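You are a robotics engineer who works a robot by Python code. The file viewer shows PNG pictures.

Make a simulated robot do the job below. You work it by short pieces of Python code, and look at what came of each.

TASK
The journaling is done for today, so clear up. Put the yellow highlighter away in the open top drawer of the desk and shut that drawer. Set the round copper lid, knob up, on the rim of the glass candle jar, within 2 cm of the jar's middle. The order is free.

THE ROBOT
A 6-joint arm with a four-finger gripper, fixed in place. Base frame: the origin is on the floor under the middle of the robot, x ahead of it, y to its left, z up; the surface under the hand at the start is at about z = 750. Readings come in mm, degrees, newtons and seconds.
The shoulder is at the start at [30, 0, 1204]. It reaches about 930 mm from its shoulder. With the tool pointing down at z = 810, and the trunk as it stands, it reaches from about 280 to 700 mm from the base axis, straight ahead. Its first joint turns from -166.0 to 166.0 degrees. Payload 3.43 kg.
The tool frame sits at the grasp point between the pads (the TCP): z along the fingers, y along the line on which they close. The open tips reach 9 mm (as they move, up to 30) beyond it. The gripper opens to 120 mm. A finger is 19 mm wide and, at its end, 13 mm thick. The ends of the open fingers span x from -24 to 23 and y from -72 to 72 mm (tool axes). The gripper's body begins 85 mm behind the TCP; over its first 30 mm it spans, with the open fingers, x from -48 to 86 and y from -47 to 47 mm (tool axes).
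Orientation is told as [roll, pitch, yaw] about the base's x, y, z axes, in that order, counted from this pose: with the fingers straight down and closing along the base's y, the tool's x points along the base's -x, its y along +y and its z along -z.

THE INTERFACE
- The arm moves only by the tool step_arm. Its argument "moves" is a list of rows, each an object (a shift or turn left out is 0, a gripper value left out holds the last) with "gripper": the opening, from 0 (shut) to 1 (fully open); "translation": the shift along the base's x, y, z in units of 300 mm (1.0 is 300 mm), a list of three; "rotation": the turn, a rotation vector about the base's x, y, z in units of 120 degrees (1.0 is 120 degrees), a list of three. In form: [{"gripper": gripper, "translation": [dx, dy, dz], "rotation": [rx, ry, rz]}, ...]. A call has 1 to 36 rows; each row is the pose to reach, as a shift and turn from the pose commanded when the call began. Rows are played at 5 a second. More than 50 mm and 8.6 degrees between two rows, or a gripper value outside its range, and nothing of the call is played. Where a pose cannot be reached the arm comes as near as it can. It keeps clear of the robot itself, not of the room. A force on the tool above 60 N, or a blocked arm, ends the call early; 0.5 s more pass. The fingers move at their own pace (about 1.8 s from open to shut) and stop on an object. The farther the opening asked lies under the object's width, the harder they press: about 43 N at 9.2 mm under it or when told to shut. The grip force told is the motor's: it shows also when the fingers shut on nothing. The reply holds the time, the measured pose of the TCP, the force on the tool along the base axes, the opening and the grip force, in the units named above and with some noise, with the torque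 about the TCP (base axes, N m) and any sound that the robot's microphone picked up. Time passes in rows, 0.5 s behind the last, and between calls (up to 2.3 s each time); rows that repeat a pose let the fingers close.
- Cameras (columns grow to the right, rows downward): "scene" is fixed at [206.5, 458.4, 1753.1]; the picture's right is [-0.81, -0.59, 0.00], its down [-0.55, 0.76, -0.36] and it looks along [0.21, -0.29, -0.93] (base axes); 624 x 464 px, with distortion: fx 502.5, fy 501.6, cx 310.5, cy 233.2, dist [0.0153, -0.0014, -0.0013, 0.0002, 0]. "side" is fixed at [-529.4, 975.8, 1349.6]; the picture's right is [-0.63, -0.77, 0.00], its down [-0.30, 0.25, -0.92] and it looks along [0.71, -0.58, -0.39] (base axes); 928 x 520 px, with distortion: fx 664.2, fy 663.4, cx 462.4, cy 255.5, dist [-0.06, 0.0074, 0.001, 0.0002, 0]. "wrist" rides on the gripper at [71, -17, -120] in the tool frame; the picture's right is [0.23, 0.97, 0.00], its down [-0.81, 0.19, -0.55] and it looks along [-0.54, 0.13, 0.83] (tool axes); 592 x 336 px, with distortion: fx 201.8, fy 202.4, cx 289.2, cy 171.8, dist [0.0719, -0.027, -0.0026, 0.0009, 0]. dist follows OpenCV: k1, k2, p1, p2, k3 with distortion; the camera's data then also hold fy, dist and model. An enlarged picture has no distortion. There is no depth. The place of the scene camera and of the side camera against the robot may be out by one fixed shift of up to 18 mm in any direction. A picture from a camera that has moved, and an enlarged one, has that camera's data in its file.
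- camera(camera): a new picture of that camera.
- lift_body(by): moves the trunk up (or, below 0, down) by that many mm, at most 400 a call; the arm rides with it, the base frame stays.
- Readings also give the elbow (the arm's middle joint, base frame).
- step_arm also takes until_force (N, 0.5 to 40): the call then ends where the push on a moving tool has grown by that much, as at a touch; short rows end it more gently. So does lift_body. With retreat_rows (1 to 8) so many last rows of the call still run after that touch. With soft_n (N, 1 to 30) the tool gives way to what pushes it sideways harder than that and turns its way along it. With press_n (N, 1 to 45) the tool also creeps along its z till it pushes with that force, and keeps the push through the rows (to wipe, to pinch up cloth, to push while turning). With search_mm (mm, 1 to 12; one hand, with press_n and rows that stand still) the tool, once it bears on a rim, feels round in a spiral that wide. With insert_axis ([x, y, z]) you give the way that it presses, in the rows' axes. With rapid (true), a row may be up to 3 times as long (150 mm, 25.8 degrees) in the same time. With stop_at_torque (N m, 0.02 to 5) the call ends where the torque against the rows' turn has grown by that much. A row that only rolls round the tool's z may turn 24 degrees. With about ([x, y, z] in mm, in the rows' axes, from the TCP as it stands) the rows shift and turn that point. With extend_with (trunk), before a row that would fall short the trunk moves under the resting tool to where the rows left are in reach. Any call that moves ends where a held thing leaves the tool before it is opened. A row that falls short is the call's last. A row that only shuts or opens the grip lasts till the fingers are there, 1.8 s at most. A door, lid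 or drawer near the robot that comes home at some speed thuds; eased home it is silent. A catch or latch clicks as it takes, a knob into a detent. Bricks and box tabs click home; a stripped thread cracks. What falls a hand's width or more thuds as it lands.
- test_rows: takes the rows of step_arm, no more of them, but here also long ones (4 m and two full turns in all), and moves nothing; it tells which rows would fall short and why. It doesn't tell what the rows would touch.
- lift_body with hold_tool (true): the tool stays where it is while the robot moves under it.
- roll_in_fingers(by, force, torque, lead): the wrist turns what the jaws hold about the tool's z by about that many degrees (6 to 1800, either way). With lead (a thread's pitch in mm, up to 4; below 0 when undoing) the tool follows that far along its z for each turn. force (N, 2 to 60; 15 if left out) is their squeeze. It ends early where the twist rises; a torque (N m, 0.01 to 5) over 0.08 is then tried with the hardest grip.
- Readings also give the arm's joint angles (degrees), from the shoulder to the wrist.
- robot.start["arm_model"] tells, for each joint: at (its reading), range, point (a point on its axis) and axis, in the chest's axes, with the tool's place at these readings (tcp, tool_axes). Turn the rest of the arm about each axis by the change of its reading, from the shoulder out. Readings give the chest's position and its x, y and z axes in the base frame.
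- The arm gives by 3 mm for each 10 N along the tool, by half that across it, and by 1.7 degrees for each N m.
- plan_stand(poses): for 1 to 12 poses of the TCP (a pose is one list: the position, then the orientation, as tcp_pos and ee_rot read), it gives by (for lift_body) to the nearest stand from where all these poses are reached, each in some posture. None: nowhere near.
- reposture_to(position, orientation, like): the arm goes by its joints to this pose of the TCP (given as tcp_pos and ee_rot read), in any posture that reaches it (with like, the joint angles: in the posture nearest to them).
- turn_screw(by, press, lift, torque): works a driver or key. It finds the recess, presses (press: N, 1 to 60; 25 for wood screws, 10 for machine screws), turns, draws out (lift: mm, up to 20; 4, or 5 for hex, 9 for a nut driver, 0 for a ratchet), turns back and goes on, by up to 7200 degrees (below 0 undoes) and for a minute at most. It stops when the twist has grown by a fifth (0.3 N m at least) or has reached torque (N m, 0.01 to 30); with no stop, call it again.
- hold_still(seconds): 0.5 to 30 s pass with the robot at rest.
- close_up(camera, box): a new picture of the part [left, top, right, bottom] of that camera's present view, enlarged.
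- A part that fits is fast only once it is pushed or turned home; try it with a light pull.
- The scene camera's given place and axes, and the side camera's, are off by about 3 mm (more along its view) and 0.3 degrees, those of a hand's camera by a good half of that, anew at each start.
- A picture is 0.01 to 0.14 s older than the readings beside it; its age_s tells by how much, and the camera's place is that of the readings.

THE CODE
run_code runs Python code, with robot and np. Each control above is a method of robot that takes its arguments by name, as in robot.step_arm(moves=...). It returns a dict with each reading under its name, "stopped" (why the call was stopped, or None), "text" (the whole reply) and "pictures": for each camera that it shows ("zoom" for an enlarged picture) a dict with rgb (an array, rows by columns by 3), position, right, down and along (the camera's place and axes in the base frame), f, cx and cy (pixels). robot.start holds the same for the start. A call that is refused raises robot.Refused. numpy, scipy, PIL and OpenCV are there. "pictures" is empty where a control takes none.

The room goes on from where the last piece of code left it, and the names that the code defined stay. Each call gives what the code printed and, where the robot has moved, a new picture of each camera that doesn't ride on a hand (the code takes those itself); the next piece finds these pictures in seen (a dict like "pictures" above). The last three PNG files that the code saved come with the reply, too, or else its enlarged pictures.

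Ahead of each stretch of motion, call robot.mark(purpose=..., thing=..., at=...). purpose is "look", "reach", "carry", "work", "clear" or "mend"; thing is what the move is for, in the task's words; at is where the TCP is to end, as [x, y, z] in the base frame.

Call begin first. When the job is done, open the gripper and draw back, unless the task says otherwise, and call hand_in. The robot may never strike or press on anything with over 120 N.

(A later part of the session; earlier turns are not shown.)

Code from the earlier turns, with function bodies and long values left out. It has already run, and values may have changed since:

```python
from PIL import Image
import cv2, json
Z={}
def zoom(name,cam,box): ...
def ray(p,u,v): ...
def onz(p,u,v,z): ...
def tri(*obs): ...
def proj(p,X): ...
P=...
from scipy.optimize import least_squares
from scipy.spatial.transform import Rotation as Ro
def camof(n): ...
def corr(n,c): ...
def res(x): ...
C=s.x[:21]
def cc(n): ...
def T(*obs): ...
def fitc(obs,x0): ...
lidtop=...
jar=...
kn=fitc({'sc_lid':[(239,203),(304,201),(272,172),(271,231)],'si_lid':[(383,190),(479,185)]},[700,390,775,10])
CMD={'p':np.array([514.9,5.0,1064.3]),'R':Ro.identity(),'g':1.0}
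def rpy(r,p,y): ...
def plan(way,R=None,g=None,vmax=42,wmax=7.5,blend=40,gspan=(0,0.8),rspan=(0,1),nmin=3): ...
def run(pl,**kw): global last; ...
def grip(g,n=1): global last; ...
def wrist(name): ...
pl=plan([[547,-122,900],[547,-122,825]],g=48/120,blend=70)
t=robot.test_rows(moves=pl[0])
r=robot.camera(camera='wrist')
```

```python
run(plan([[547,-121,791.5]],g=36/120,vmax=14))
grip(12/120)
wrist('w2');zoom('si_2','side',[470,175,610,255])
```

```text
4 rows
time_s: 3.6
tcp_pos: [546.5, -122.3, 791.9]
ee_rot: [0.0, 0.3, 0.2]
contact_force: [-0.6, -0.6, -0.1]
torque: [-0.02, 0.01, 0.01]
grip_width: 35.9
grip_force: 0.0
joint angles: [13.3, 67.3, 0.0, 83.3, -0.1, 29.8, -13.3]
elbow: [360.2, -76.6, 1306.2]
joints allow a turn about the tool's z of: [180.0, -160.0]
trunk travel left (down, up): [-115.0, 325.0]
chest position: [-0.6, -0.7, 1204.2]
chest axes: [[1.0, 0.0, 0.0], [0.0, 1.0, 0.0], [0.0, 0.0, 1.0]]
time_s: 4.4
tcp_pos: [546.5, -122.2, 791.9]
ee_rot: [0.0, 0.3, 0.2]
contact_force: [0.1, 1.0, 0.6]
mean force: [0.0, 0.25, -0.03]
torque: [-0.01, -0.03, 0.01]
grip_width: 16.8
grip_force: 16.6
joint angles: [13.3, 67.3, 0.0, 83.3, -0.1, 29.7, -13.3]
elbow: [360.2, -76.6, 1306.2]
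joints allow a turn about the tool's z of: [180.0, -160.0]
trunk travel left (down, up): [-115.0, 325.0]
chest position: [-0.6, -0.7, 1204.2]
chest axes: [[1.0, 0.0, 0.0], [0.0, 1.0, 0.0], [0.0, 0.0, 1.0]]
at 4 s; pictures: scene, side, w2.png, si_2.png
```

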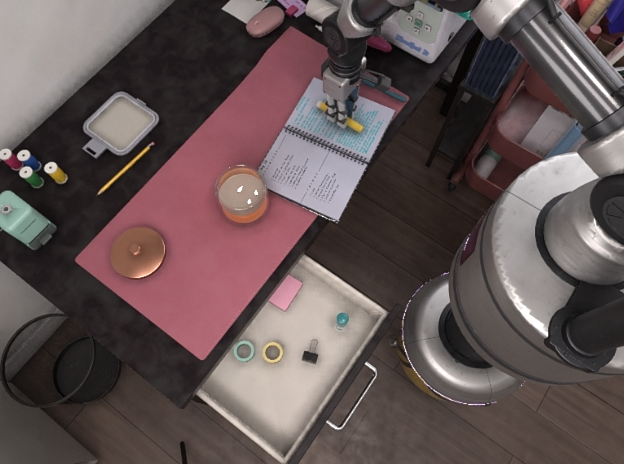

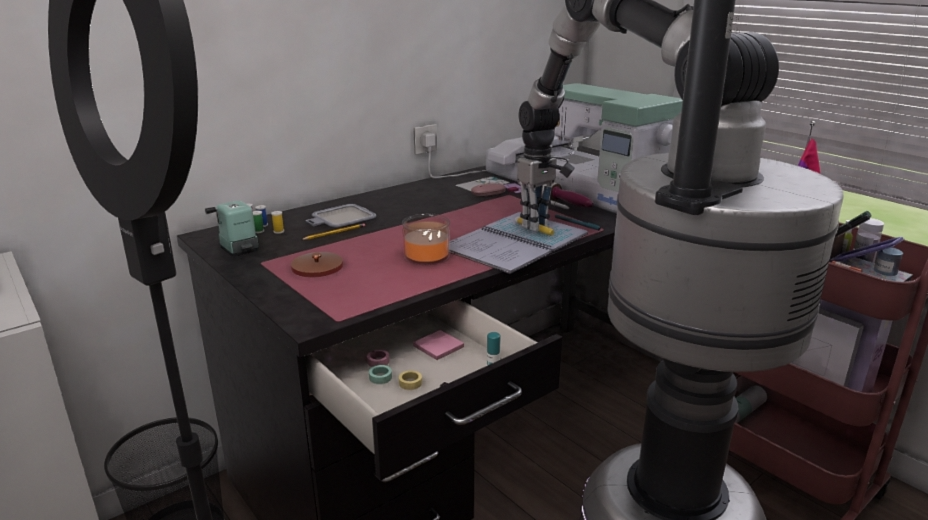

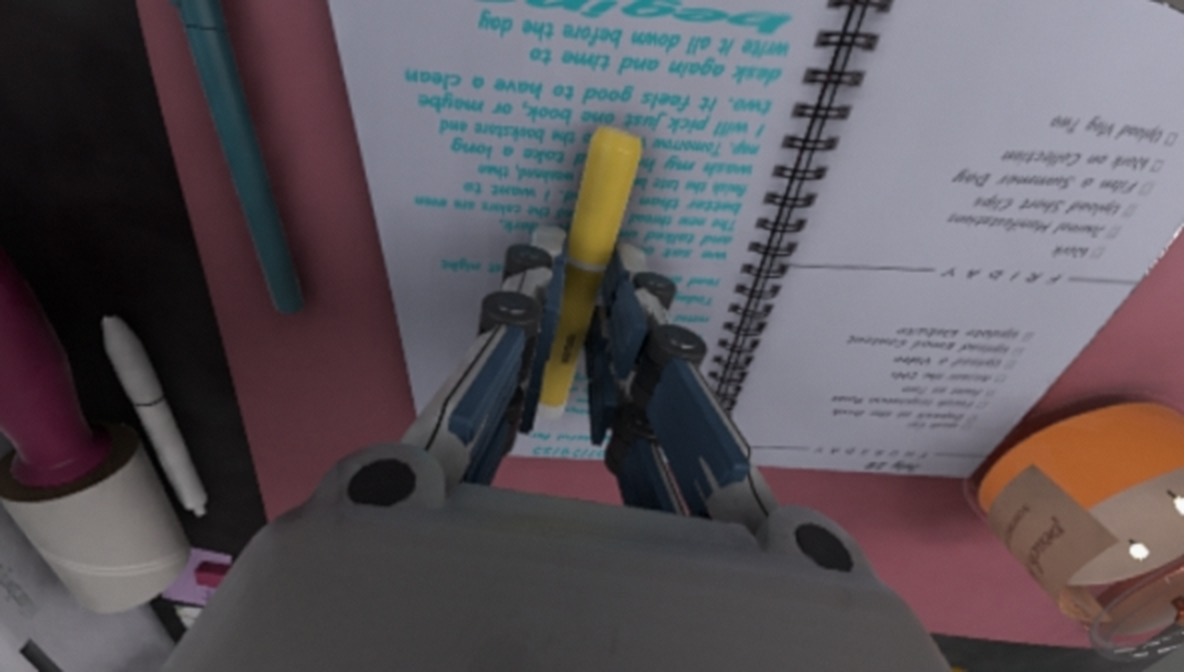

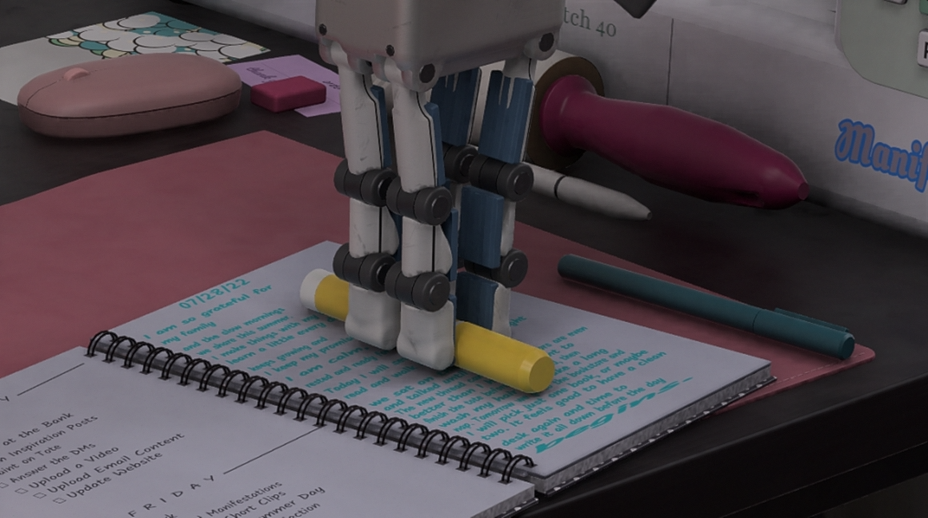

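```python
pl=plan([[547,-121,885],[420,170,885],[320,468,830],[320,468,668]],blend=80,vmax=44)
t=robot.test_rows(moves=pl[0]);print(t['text'])
if 'every row' in t['text']:
    robot.mark(purpose='carry',thing='yellow highlighter',at=[320,468,651])
    run(pl)
    wrist('w3');zoom('si_3','side',[290,290,510,420]);zoom('sc_3','scene',[190,320,370,455])
```

```text
every row is in reach
22 rows
time_s: 9.2
tcp_pos: [318.8, 468.5, 668.5]
ee_rot: [0.0, 0.1, 0.1]
contact_force: [-0.1, 0.1, -0.5]
torque: [-0.01, 0.02, 0.01]
grip_width: 16.8
grip_force: 15.9
joint angles: [-58.3, 88.0, 0.0, 61.8, 0.2, 30.2, 58.1]
elbow: [217.4, 304.0, 1184.0]
joints allow a turn about the tool's z of: [110.0, -230.0]
trunk travel left (down, up): [-115.0, 325.0]
chest position: [-0.6, -0.6, 1204.2]
chest axes: [[1.0, 0.0, 0.0], [0.0, 1.0, -0.0001], [0.0, 0.0001, 1.0]]
at 9 s; pictures: scene, side, w3.png, si_3.png, sc_3.png
```

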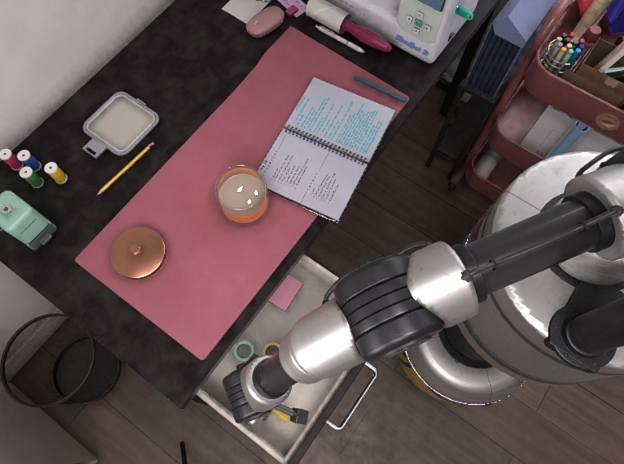

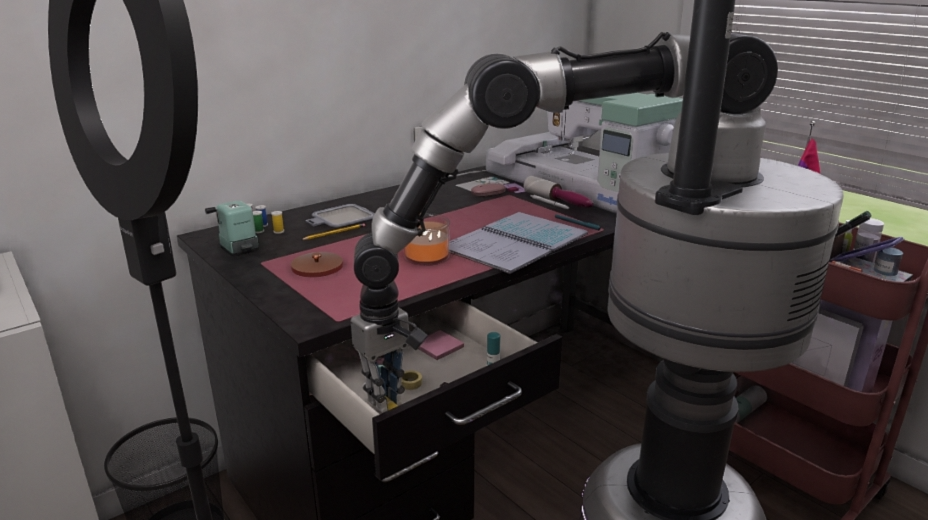

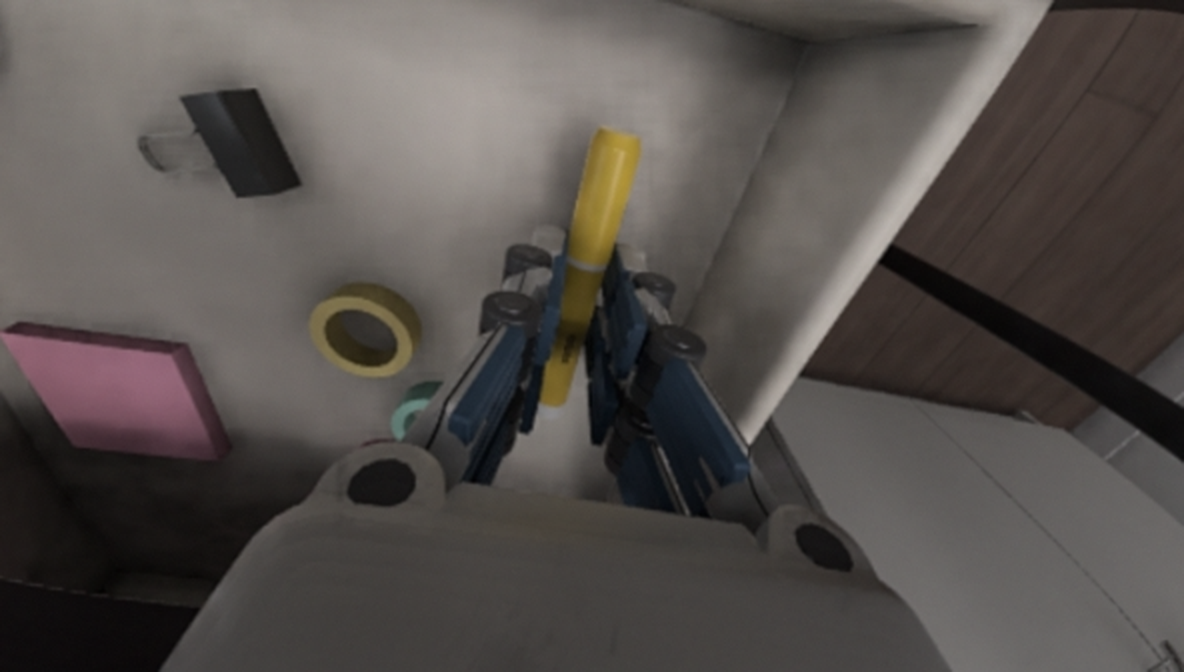

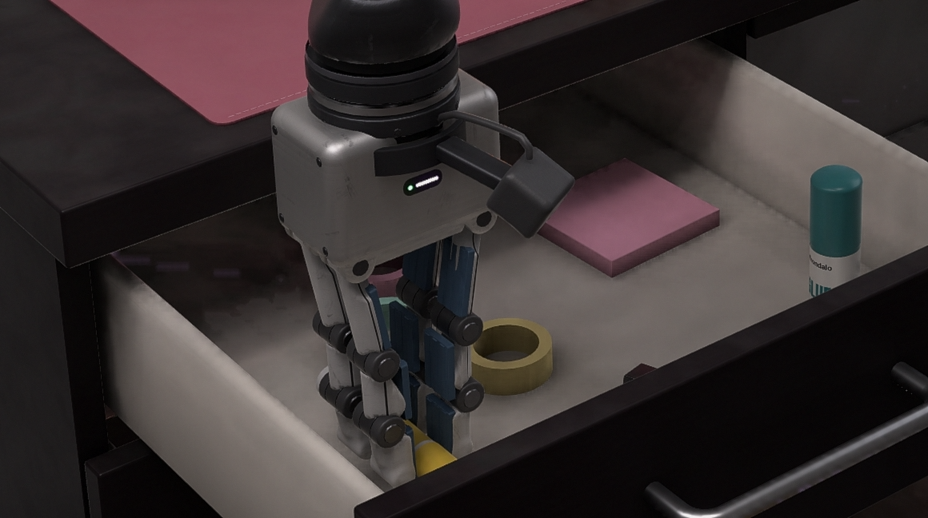

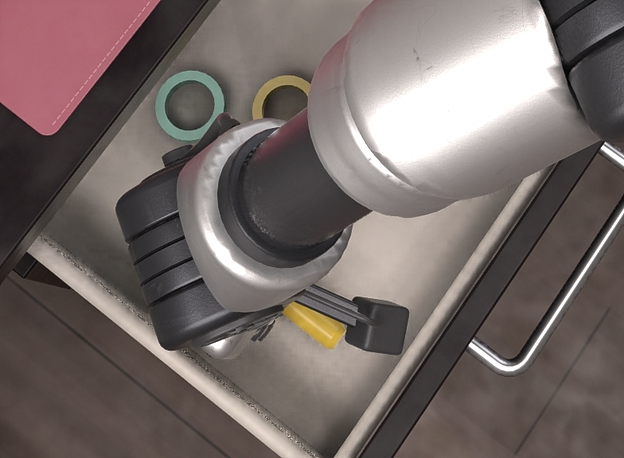

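```python
run(plan([[320,468,647]],vmax=4),until_force=3)
```

```text
8 rows
time_s: 11.3
tcp_pos: [319.6, 468.5, 650.2]
ee_rot: [0.0, 0.1, 0.1]
contact_force: [0.1, -0.3, 0.2]
torque: [-0.03, 0.01, 0.01]
grip_width: 16.8
grip_force: 16.2
joint angles: [-58.3, 91.2, 0.0, 58.0, 0.2, 30.9, 58.1]
elbow: [215.0, 299.6, 1159.8]
joints allow a turn about the tool's z of: [110.0, -230.0]
trunk travel left (down, up): [-115.0, 325.0]
chest position: [-0.6, -0.8, 1204.2]
chest axes: [[1.0, 0.0, 0.0], [0.0, 1.0, 0.0001], [0.0, -0.0001, 1.0]]
stopped in row 8: the force on the tool changed by as much as was asked; the commanded pose now lies on the row's line, as far along as the tool got
at 11 s; pictures: scene, side
```

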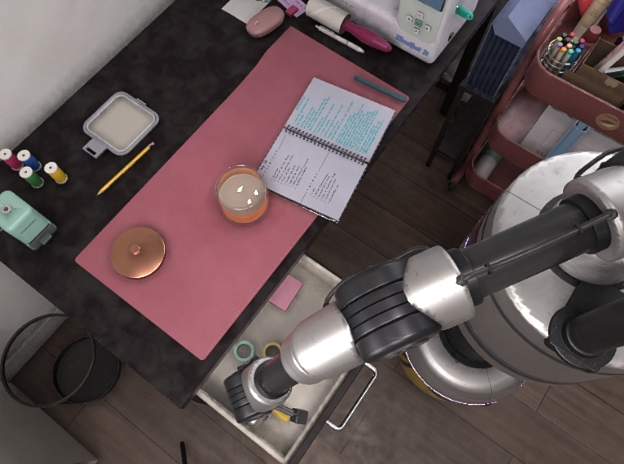

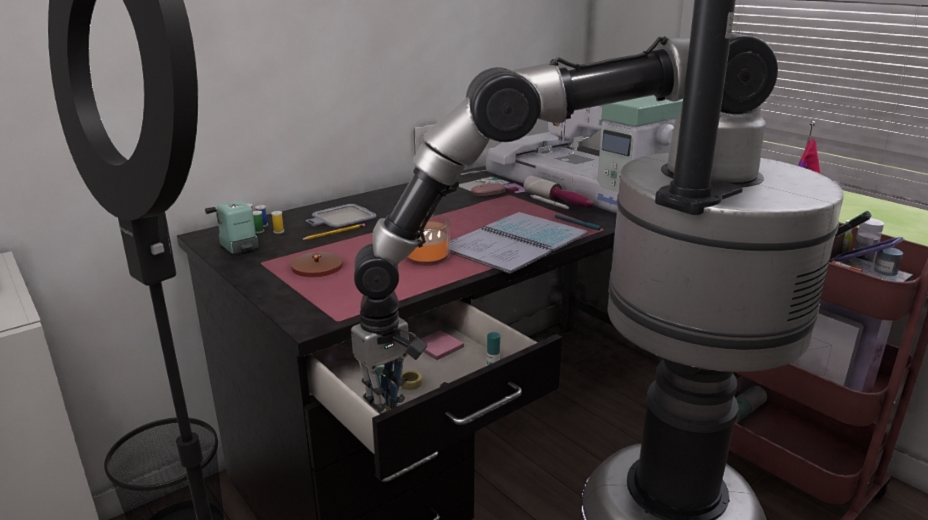

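```python
print('bar',onz(cc('sc_dr'),410,331,666),onz(cc('sc_dr'),414.5,334,666))
o,d=ray(cc('si_3'),68,265);print('desk underside',o+d*(426.5-o[0])/d[0]);o,d=ray(cc('si_3'),61,213);print('desk top',o+d*(426.5-o[0])/d[0])
o,d=ray(cc('si_3'),836,172);print('glue top',o+d*(285-o[0])/d[0])
CMD['R']=Ro.identity();g0=CMD['g'];CMD['g']=38/120
pl=plan([[319.6,468.5,780],[112,356,780],[118,356,683]],blend=55,vmax=42)
t=robot.test_rows(moves=pl[0]);print(t['text'])
if 'every row' in t['text']:
    robot.mark(purpose='clear',thing='yellow highlighter',at=[320,468,650])
    grip(38/120)
    robot.mark(purpose='reach',thing='top drawer',at=[118,356,683])
    run(pl)
    wrist('w4');zoom('si_4','side',[290,280,650,490]);zoom('sc_4','scene',[170,250,460,464])
```

```text
bar [164.03 357.05 666.  ] [158.84 356.76 666.  ]
desk underside [426.5  570.43 721.76]
desk top [426.5  570.98 748.38]
glue top [285.   243.6  713.88]
every row is in reach
time_s: 12.1
tcp_pos: [319.7, 469.0, 650.7]
ee_rot: [0.0, 0.1, 0.1]
contact_force: [-0.2, 0.3, 0.2]
mean force: [-0.19, 0.01, 0.1]
torque: [0.01, 0.01, 0.02]
grip_width: 38.0
grip_force: 0.1
joint angles: [-58.2, 91.1, 0.0, 58.2, 0.2, 30.8, 58.0]
elbow: [217.6, 299.1, 1159.5]
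joints allow a turn about the tool's z of: [110.0, -230.0]
trunk travel left (down, up): [-115.0, 325.0]
chest position: [-0.6, -0.7, 1204.2]
chest axes: [[1.0, 0.0, 0.0], [0.0, 1.0, 0.0], [0.0, 0.0, 1.0]]
13 rows
time_s: 15.2
tcp_pos: [116.7, 356.4, 681.6]
ee_rot: [0.0, 0.1, 0.1]
contact_force: [0.7, -0.6, 0.0]
torque: [-0.01, 0.02, -0.02]
grip_width: 38.0
grip_force: 0.1
joint angles: [-76.3, 75.3, 0.0, 108.5, -1.5, -3.8, 77.7]
elbow: [113.1, 342.0, 1257.7]
joints allow a turn about the tool's z of: [100.0, -250.0]
trunk travel left (down, up): [-115.0, 325.0]
chest position: [-0.7, -0.7, 1204.2]
chest axes: [[1.0, 0.0, 0.0], [0.0, 1.0, 0.0], [0.0, 0.0, 1.0]]
at 15 s; pictures: scene, side, w4.png, si_4.png, sc_4.png
```

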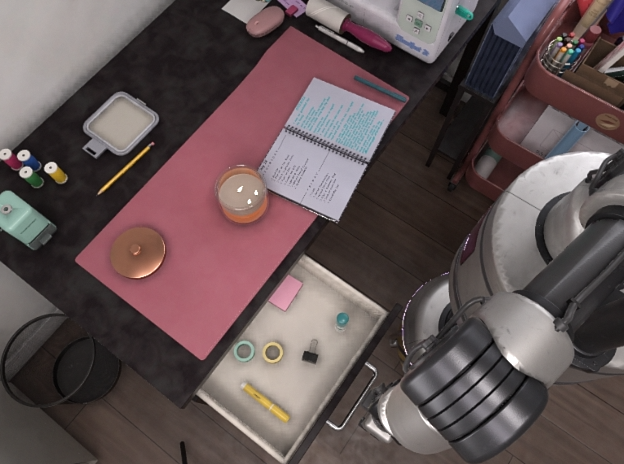

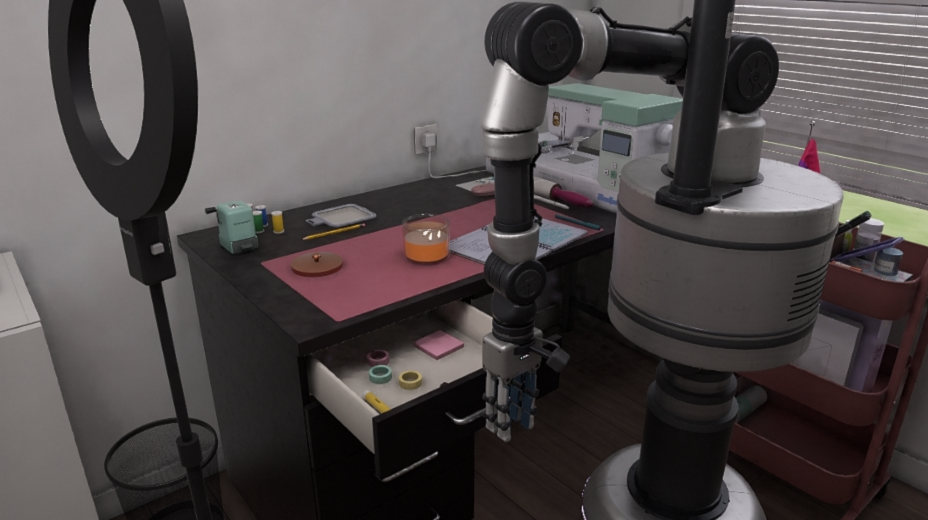

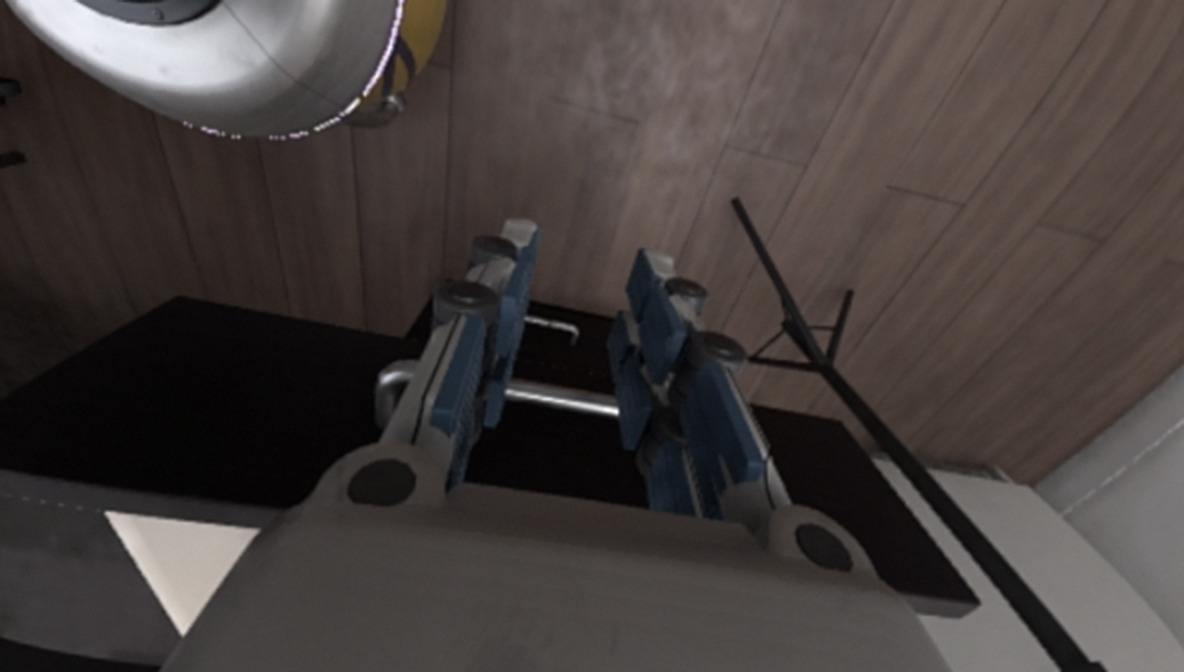

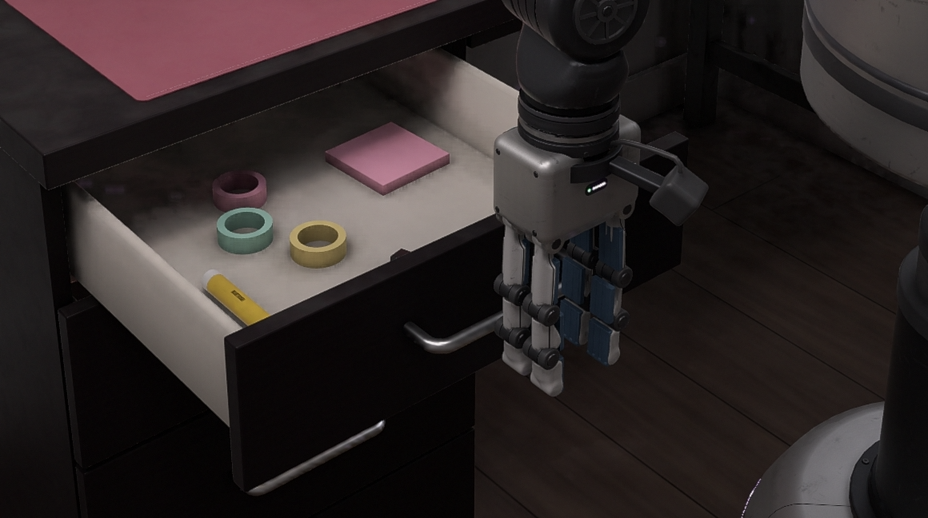

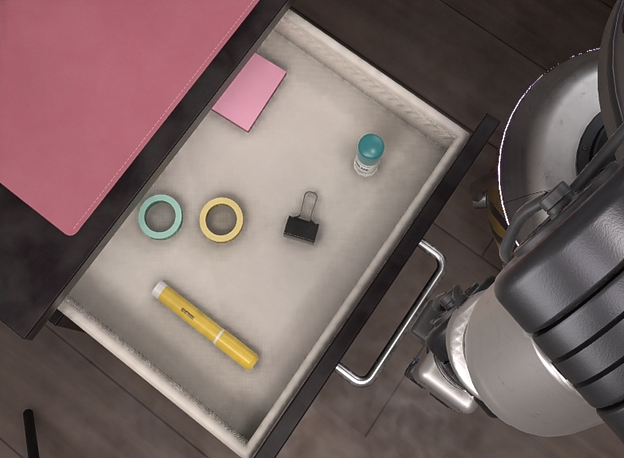

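```python
o,d=ray(cc('si_4'),67,318);print('lower front',o+d*(560-o[1])/d[1]);o,d=ray(cc('si_4'),236,346);print('top front',o+d*(560-o[1])/d[1])
st=np.array([3,6,6,6,6,8,10,12]+[13]*11+[11,8,5,2]);xs=np.cumsum(st);print(xs[-1]+118)
rows=[{'translation':[float(x/300),0,0]} for x in xs]
t=robot.test_rows(moves=rows);print(t['text'])
if 'every row' in t['text']:
    robot.mark(purpose='work',thing='top drawer',at=[367,356,683])
    run((rows,{'p':CMD['p']+[xs[-1],0,0]}))
    wrist('w5');zoom('si_5','side',[270,280,530,440])
```

```text
lower front [441.92 560.   595.9 ]
top front [193.15 560.   716.47]
344
every row is in reach
23 rows
time_s: 20.2
tcp_pos: [342.5, 353.4, 683.6]
ee_rot: [-0.1, 0.3, 0.3]
contact_force: [-5.3, -0.7, 0.6]
torque: [-0.01, 0.08, 0.1]
grip_width: 38.0
grip_force: 0.0
joint angles: [-48.5, 78.7, 0.0, 86.3, 0.7, 15.3, 47.5]
elbow: [264.8, 266.3, 1239.9]
joints allow a turn about the tool's z of: [120.0, -220.0]
trunk travel left (down, up): [-115.0, 325.0]
chest position: [-0.9, -0.7, 1204.2]
chest axes: [[1.0, 0.0, 0.0003], [0.0, 1.0, 0.0], [-0.0003, 0.0, 1.0]]
at 20 s; pictures: scene, side, w5.png, si_5.png
```

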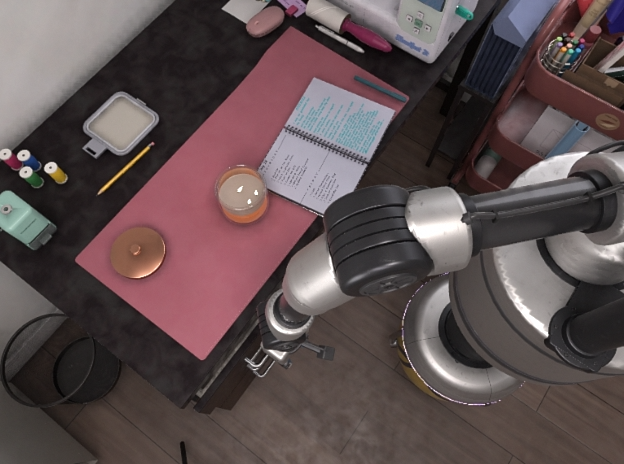

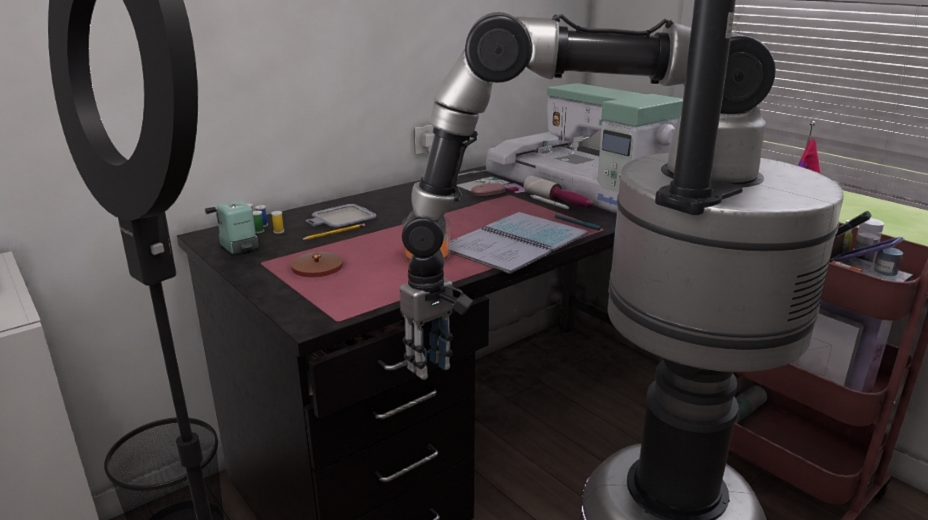

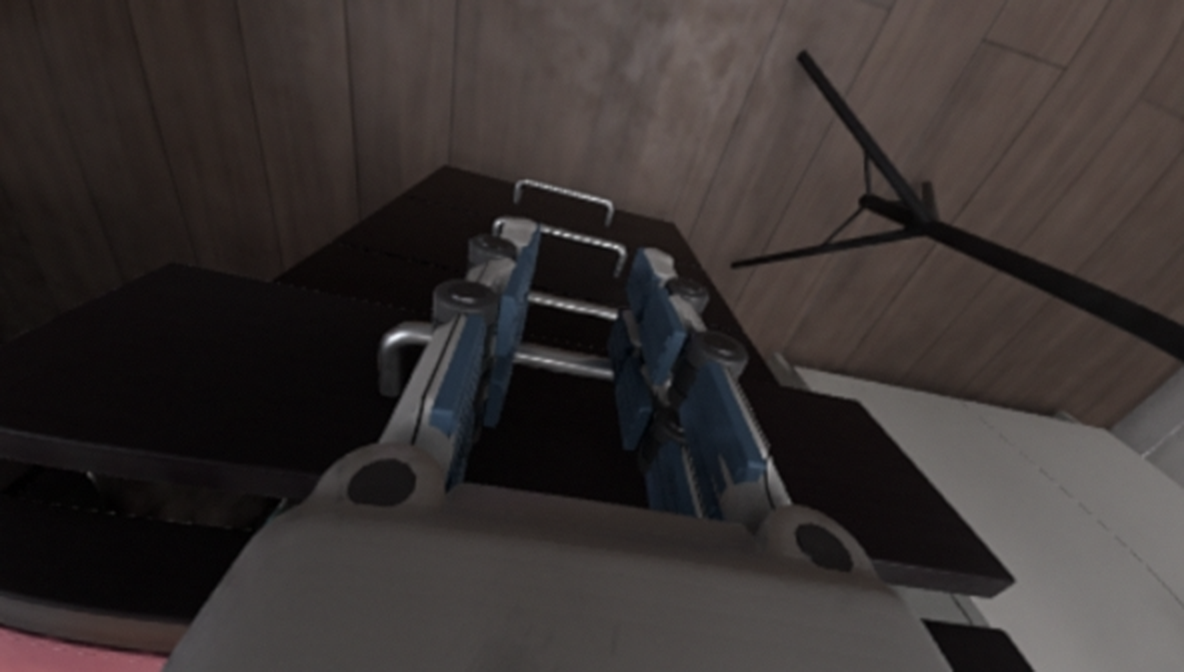

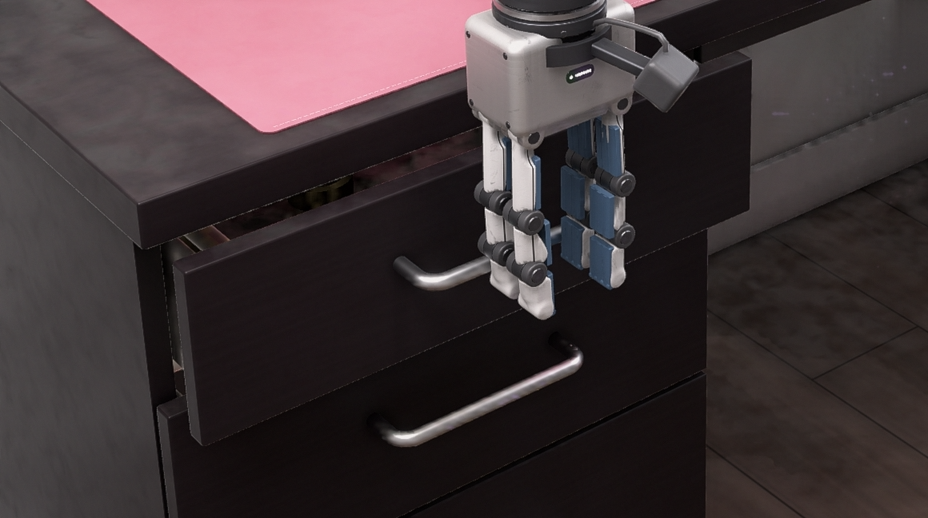

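```python
for u,v in((184,272),(171,418)):
    o,d=ray(cc('si_5'),u,v);print(o+d*(559-o[1])/d[1])
run(plan([[392,356,683]],vmax=4.5),until_force=10)
wrist('w6');zoom('si_6','side',[270,280,530,440])
```

```text
[402.96 559.   712.97]
[440.92 559.   596.22]
14 rows
time_s: 23.7
tcp_pos: [386.5, 356.7, 683.0]
ee_rot: [-0.1, 0.4, 0.5]
contact_force: [-1.9, -0.5, 0.5]
torque: [0.03, -0.01, 0.04]
grip_width: 38.0
grip_force: 0.1
joint angles: [-44.9, 80.8, 0.0, 78.6, 0.6, 20.9, 43.8]
elbow: [279.5, 250.6, 1224.0]
joints allow a turn about the tool's z of: [120.0, -210.0]
trunk travel left (down, up): [-115.0, 325.0]
chest position: [-0.7, -0.7, 1204.2]
chest axes: [[1.0, 0.0, 0.0001], [0.0, 1.0, 0.0], [-0.0001, 0.0, 1.0]]
heard: thud
stopped in row 14: the force on the tool changed by as much as was asked; the commanded pose now lies on the row's line, as far along as the tool got
at 24 s; pictures: scene, side, w6.png, si_6.png
```

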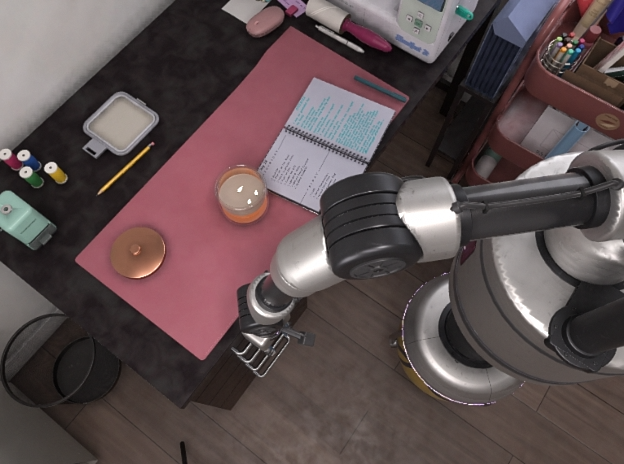

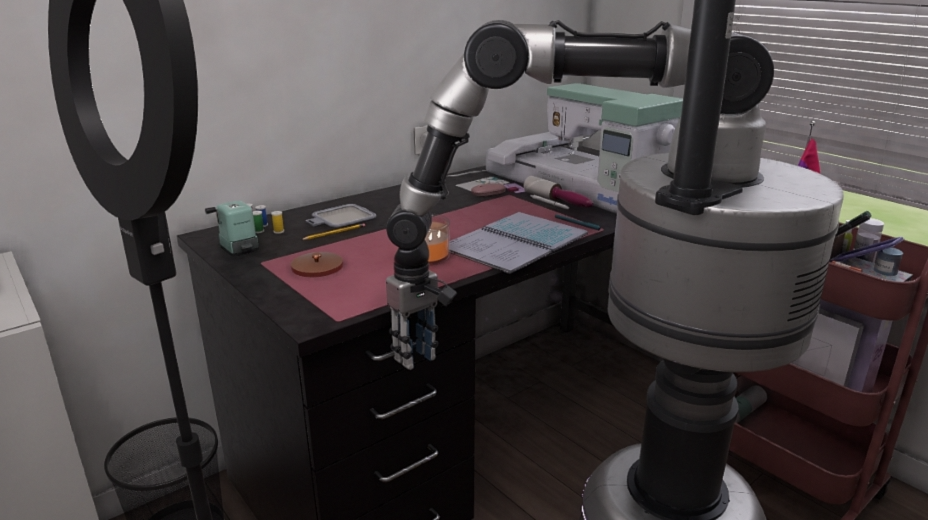

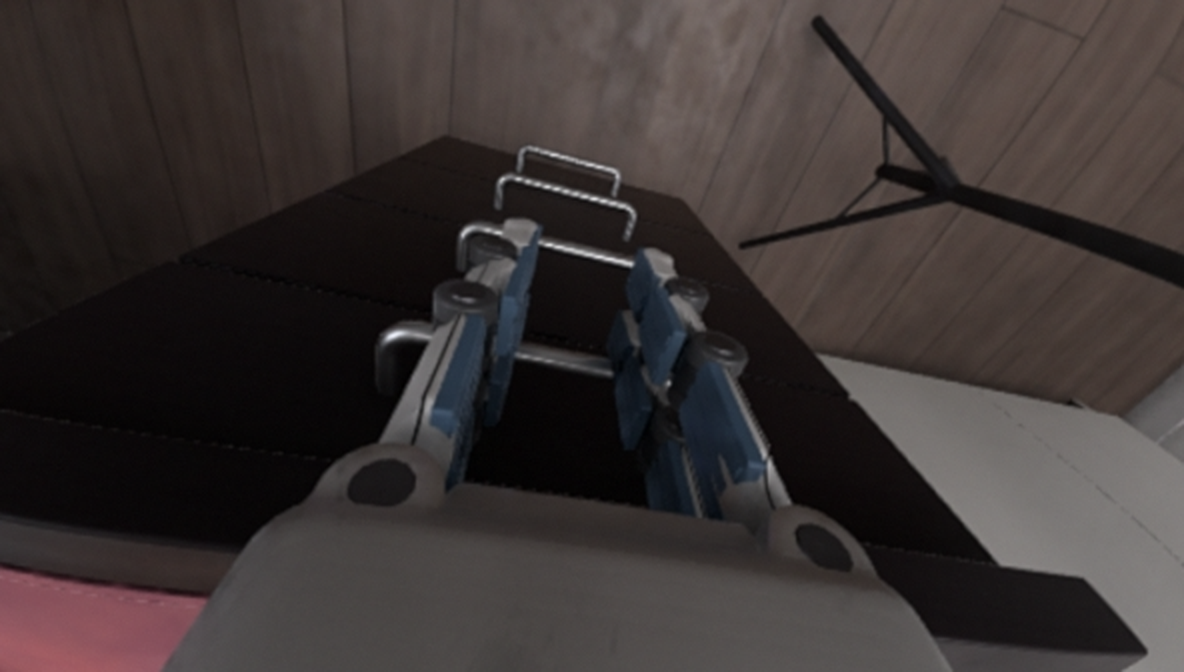

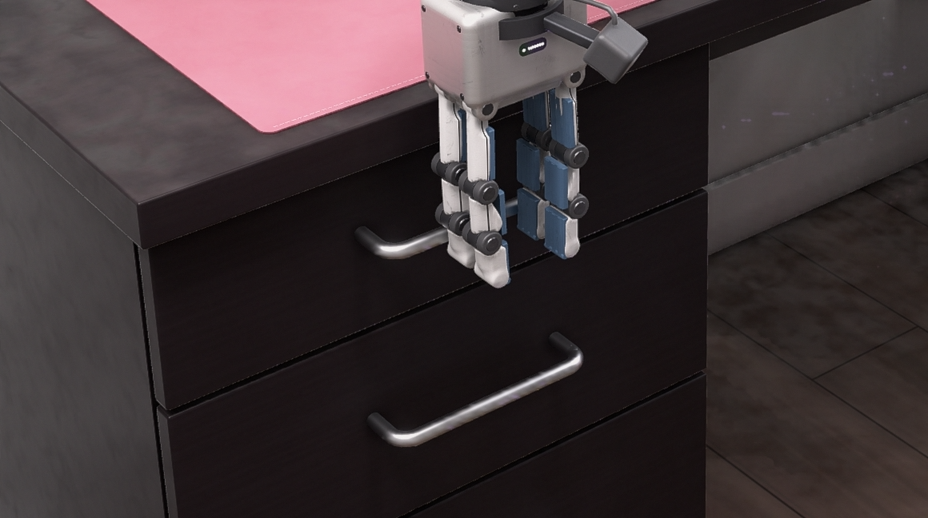

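```python
R0=np.diag([-1.,1,-1]);CMD['R']=Ro.identity();CMD['p']=np.array([386.5,356,683])
RL=rpy(0,-35,30);M=RL.as_matrix()@R0
knob=np.array([699.8,390.1,775.]);G=knob-M@np.array([14,0,22.])+[0,0,1];print(G)
pre=G+[-8,-4.6,35]
pl1=plan([[352,356,690],[352,356,800]],blend=30,vmax=40)
save=dict(CMD)
full=plan([[350,356,688],[360,358,850],[620,372,875],pre],R=RL,g=50/120,blend=70,vmax=42,rspan=(0.25,0.92),gspan=(0.3,0.9))
t=robot.test_rows(moves=full[0]);print(t['text'])
for r in full[0]:
    p=CMD['p']+np.array(r['translation'])*300;Mi=Ro.from_rotvec(np.array(r['rotation'])*120,degrees=True).as_matrix()@R0
    c=np.array([p+Mi@[a,b,30] for a in(-24,24) for b in(-40,40)]);print(p,'max x %.0f min z %.0f'%(c[:,0].max(),c[:,2].min()))
print(robot.plan_stand(poses=[list(map(float,G))+[0,-35,30],[592,172,886,0,-35,30]])['text'])
```

```text
[698.8  389.52 802.05]
every row is in reach
[378.53 356.   684.09] max x 403 min z 654
[358.71 356.09 694.52] max x 383 min z 665
[353.52 356.57 734.13] max x 378 min z 704
[355.33 357.07 774.28] max x 379 min z 744
[362.95 357.83 813.53] max x 390 min z 782
[388.27 359.44 843.89] max x 419 min z 810
[426.13 361.56 856.23] max x 461 min z 821
[466.07 363.71 860.2 ] max x 505 min z 823
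[506.04 365.86 864.04] max x 548 min z 826
[546.   368.02 867.88] max x 591 min z 829
[586.05 370.52 870.03] max x 634 min z 831
[625.84 374.2  866.29] max x 676 min z 828
[662.82 379.82 852.05] max x 715 min z 814
[683.81 383.65 840.8 ] max x 736 min z 802
[690.8  384.92 837.05] max x 743 min z 799
by: -100.0
at 24 s; pictures: scene, side
```

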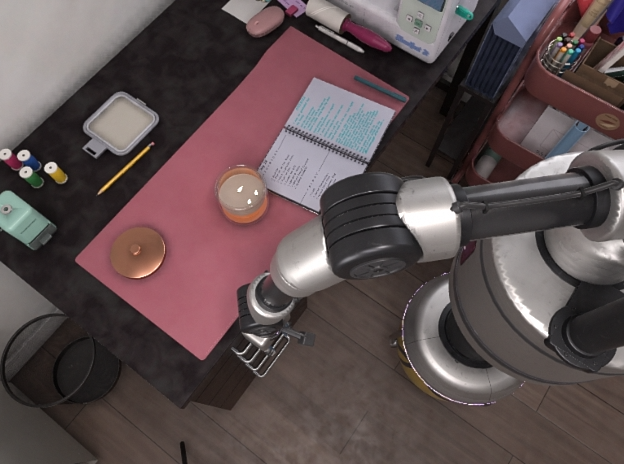

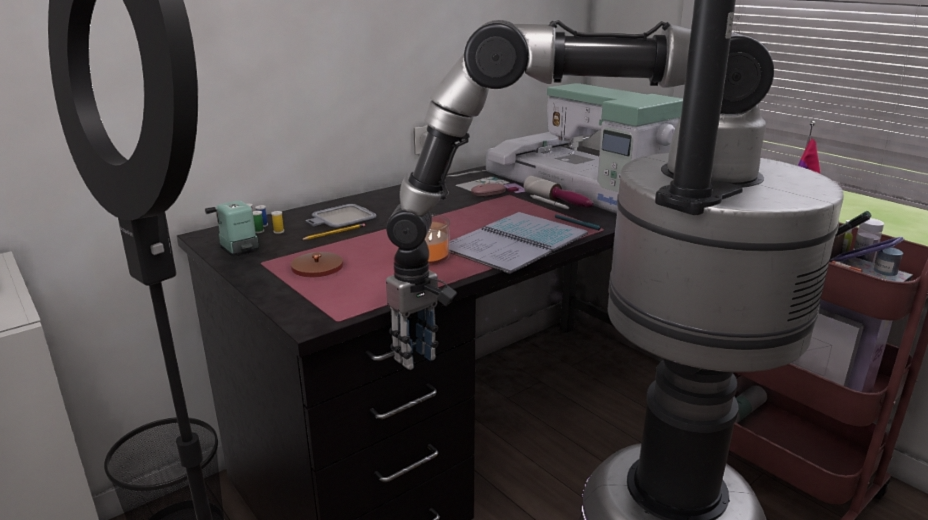

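```python
def row(p,R): return {'translation':[float(x) for x in (np.array(p)-CMD['p'])/300],'rotation':[float(x) for x in (R*CMD['R'].inv()).as_rotvec(degrees=True)/120]}
for ext in (0,5,10,15,20):
    t=robot.test_rows(moves=full[0]+[row(G+[.866*ext,.5*ext,-2],RL)]);print(ext,t['text'])
t=robot.test_rows(moves=full[0]+[row(G,RL),row(G+[0,0,120],RL),row([592,172,920],RL),row([592,172,880],RL)]);print(t['text'])
for th in(36,38,40,42):print(th,robot.plan_stand(poses=[list(map(float,G))+[0,-th,30]])['text'])
```

```text
0 every row is in reach
5 every row is in reach
10 every row is in reach
15 every row is in reach
20 every row is in reach
every row is in reach
36 by: -100.0
38 by: -100.0
40 by: -100.0
42 by: -100.0
at 24 s; pictures: scene, side
```

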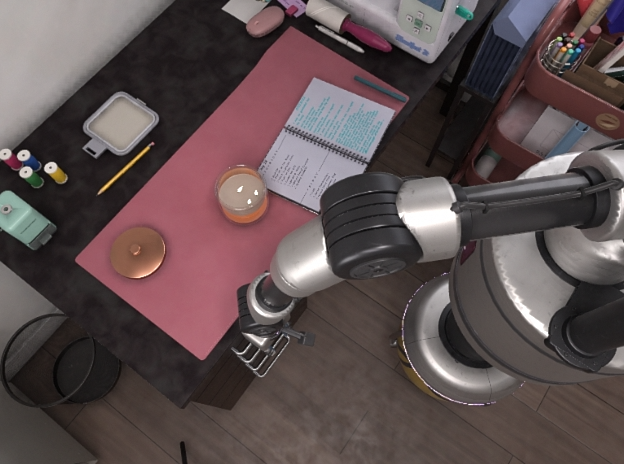

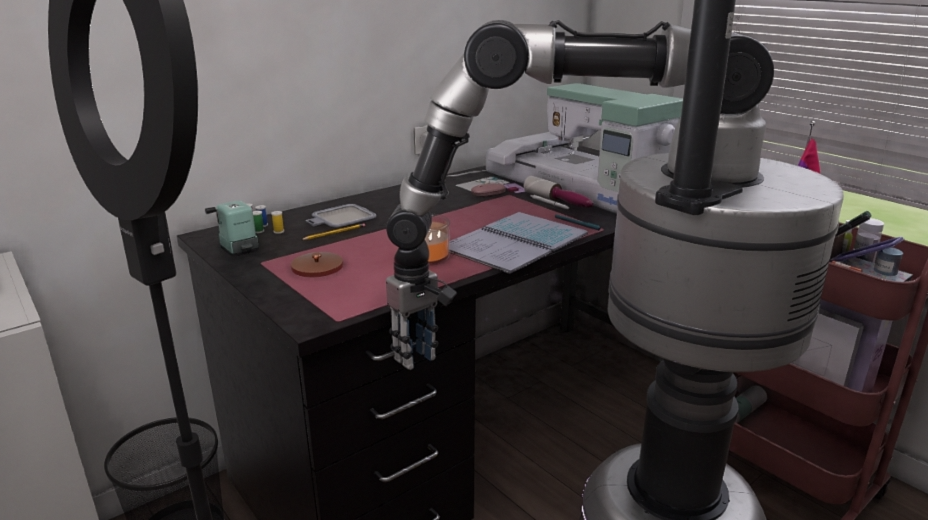

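```python
robot.mark(purpose='reach',thing='round copper lid',at=[float(x) for x in G])
run(full)
wrist('w7');zoom('si_7','side',[270,205,400,285]);zoom('w_7z','wrist',[220,85,380,176])
```

```text
15 rows
time_s: 27.1
tcp_pos: [693.3, 382.6, 836.9]
ee_rot: [-0.1, -34.8, 29.8]
contact_force: [-0.6, 0.6, -0.8]
torque: [-0.02, 0.03, 0.01]
grip_width: 49.5
grip_force: 0.0
joint angles: [-30.0, 79.9, 0.0, 51.7, -0.8, 13.7, 1.0]
elbow: [333.8, 177.5, 1230.0]
joints allow a turn about the tool's z of: [170.0, -170.0]
trunk travel left (down, up): [-115.0, 325.0]
chest position: [-0.5, -0.6, 1204.2]
chest axes: [[1.0, 0.0, -0.0001], [0.0, 1.0, -0.0001], [0.0001, 0.0001, 1.0]]
at 27 s; pictures: scene, side, w7.png, si_7.png, w_7z.png
```

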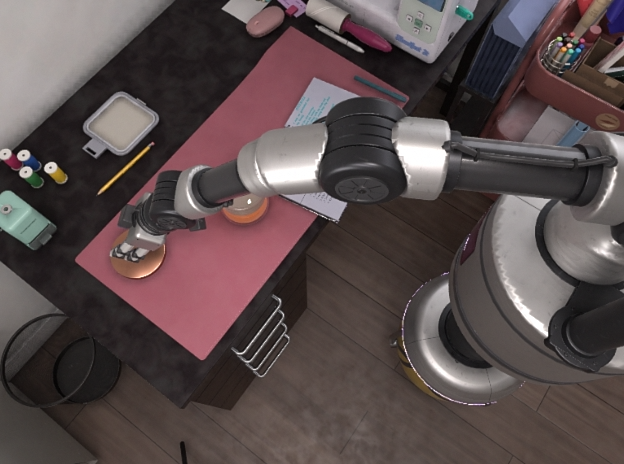

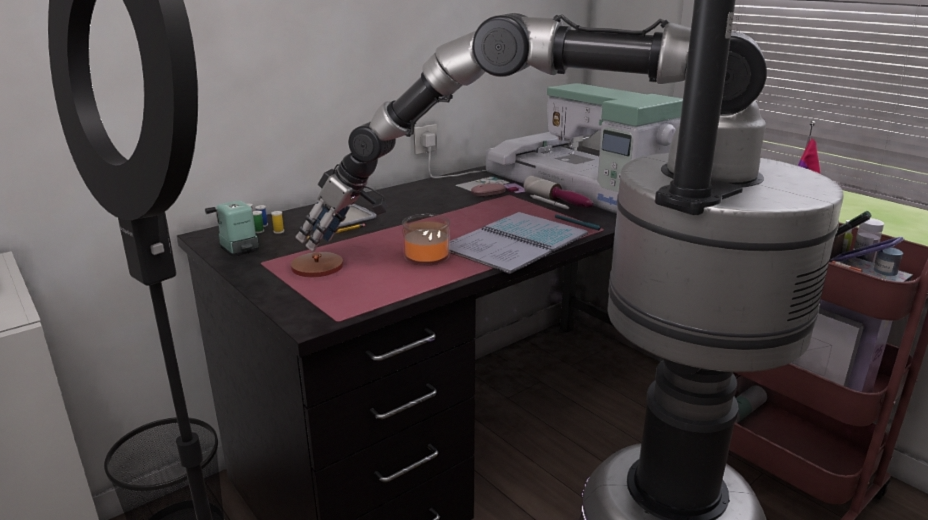

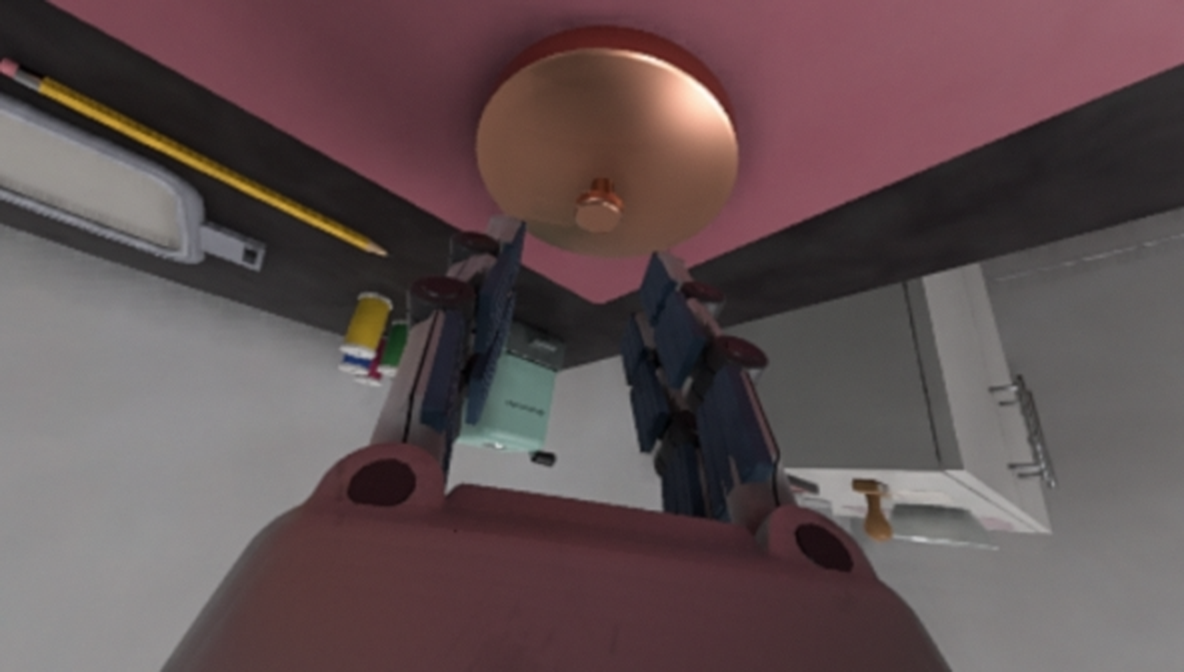

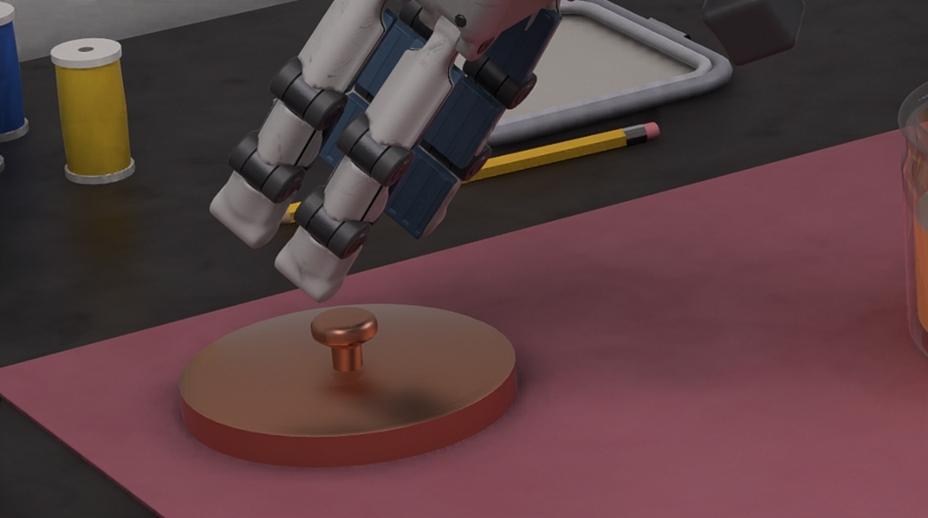

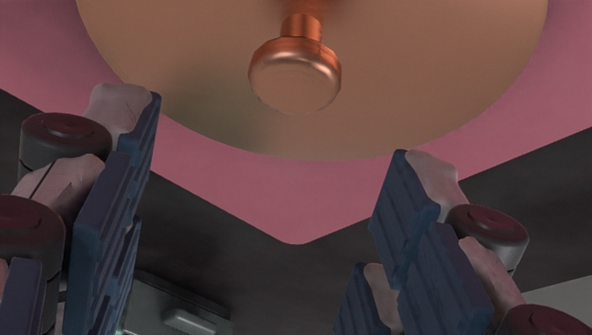

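```python
kt=T(('w_7z',294,86),('si_7',344,319));print('knob top',kt,T(('w_7z',294,86),('si_7',344,319),('sc_lid',270,198)))
tp=T(('w_7z',161,95),('si_7',418,238));print('pad corner',tp)
p=np.array(last['tcp_pos']);Mm=rpy(*last['ee_rot']).as_matrix()@R0
print('corner in tool',Mm.T@(tp[0]-p),'model',p+Mm@[23.3,-24.75,29.5]);print('knob top in tool',Mm.T@(kt[0]-p))
print('cam in tool',Mm.T@(Z['w7']['position']-p), R0.T@(Z['w0']['position']-[514.9,4.9,1064]))
o,d=ray(cc('w_7z'),395,150);oo=Mm.T@(o-p);dd=Mm.T@d;print('other corner',oo+dd*(30-oo[2])/dd[2])
o,d=ray(cc('w_7z'),161,95);oo=Mm.T@(o-p);dd=Mm.T@d;print('corner',oo+dd*(30-oo[2])/dd[2])
```

```text
knob top (array([699.9, 391. , 780.1]), [1.4, 1.4]) (array([699.5, 390.5, 780.3]), [1.7, 1.3, 0.9])
pad corner (array([702.6, 359.9, 800.7]), [1.5, 1.5])
corner in tool [ 23.3  -24.27  27.94] model [703.61 359.92 799.41]
knob top in tool [24.29  4.1  52.29]
cam in tool [  70.46  -17.22 -122.62] [  70.6  -17.7 -122.3]
other corner [20.71 25.86 30.  ]
corner [ 21.04 -24.34  30.  ]
at 27 s; pictures: none, as the robot has not moved
```

```python
run(plan([G+[-0.3,1.0,0]],g=38/120,vmax=13))
wrist('w8');zoom('si_8','side',[270,215,400,295]);zoom('w_8z','wrist',[220,85,380,176])
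```

```text
6 rows
time_s: 28.8
tcp_pos: [698.4, 389.4, 803.2]
ee_rot: [0.0, -35.3, 29.8]
contact_force: [0.6, 1.0, -0.3]
torque: [0.06, 0.0, -0.02]
grip_width: 37.7
grip_force: 0.1
joint angles: [-30.4, 87.6, 0.0, 41.6, -1.3, 15.6, 1.8]
elbow: [337.2, 177.0, 1184.1]
joints allow a turn about the tool's z of: [170.0, -170.0]
trunk travel left (down, up): [-115.0, 325.0]
chest position: [-0.6, -0.7, 1204.2]
chest axes: [[1.0, 0.0, 0.0], [0.0, 1.0, 0.0], [0.0, 0.0, 1.0]]
at 29 s; pictures: scene, side, w8.png, si_8.png, w_8z.png
```

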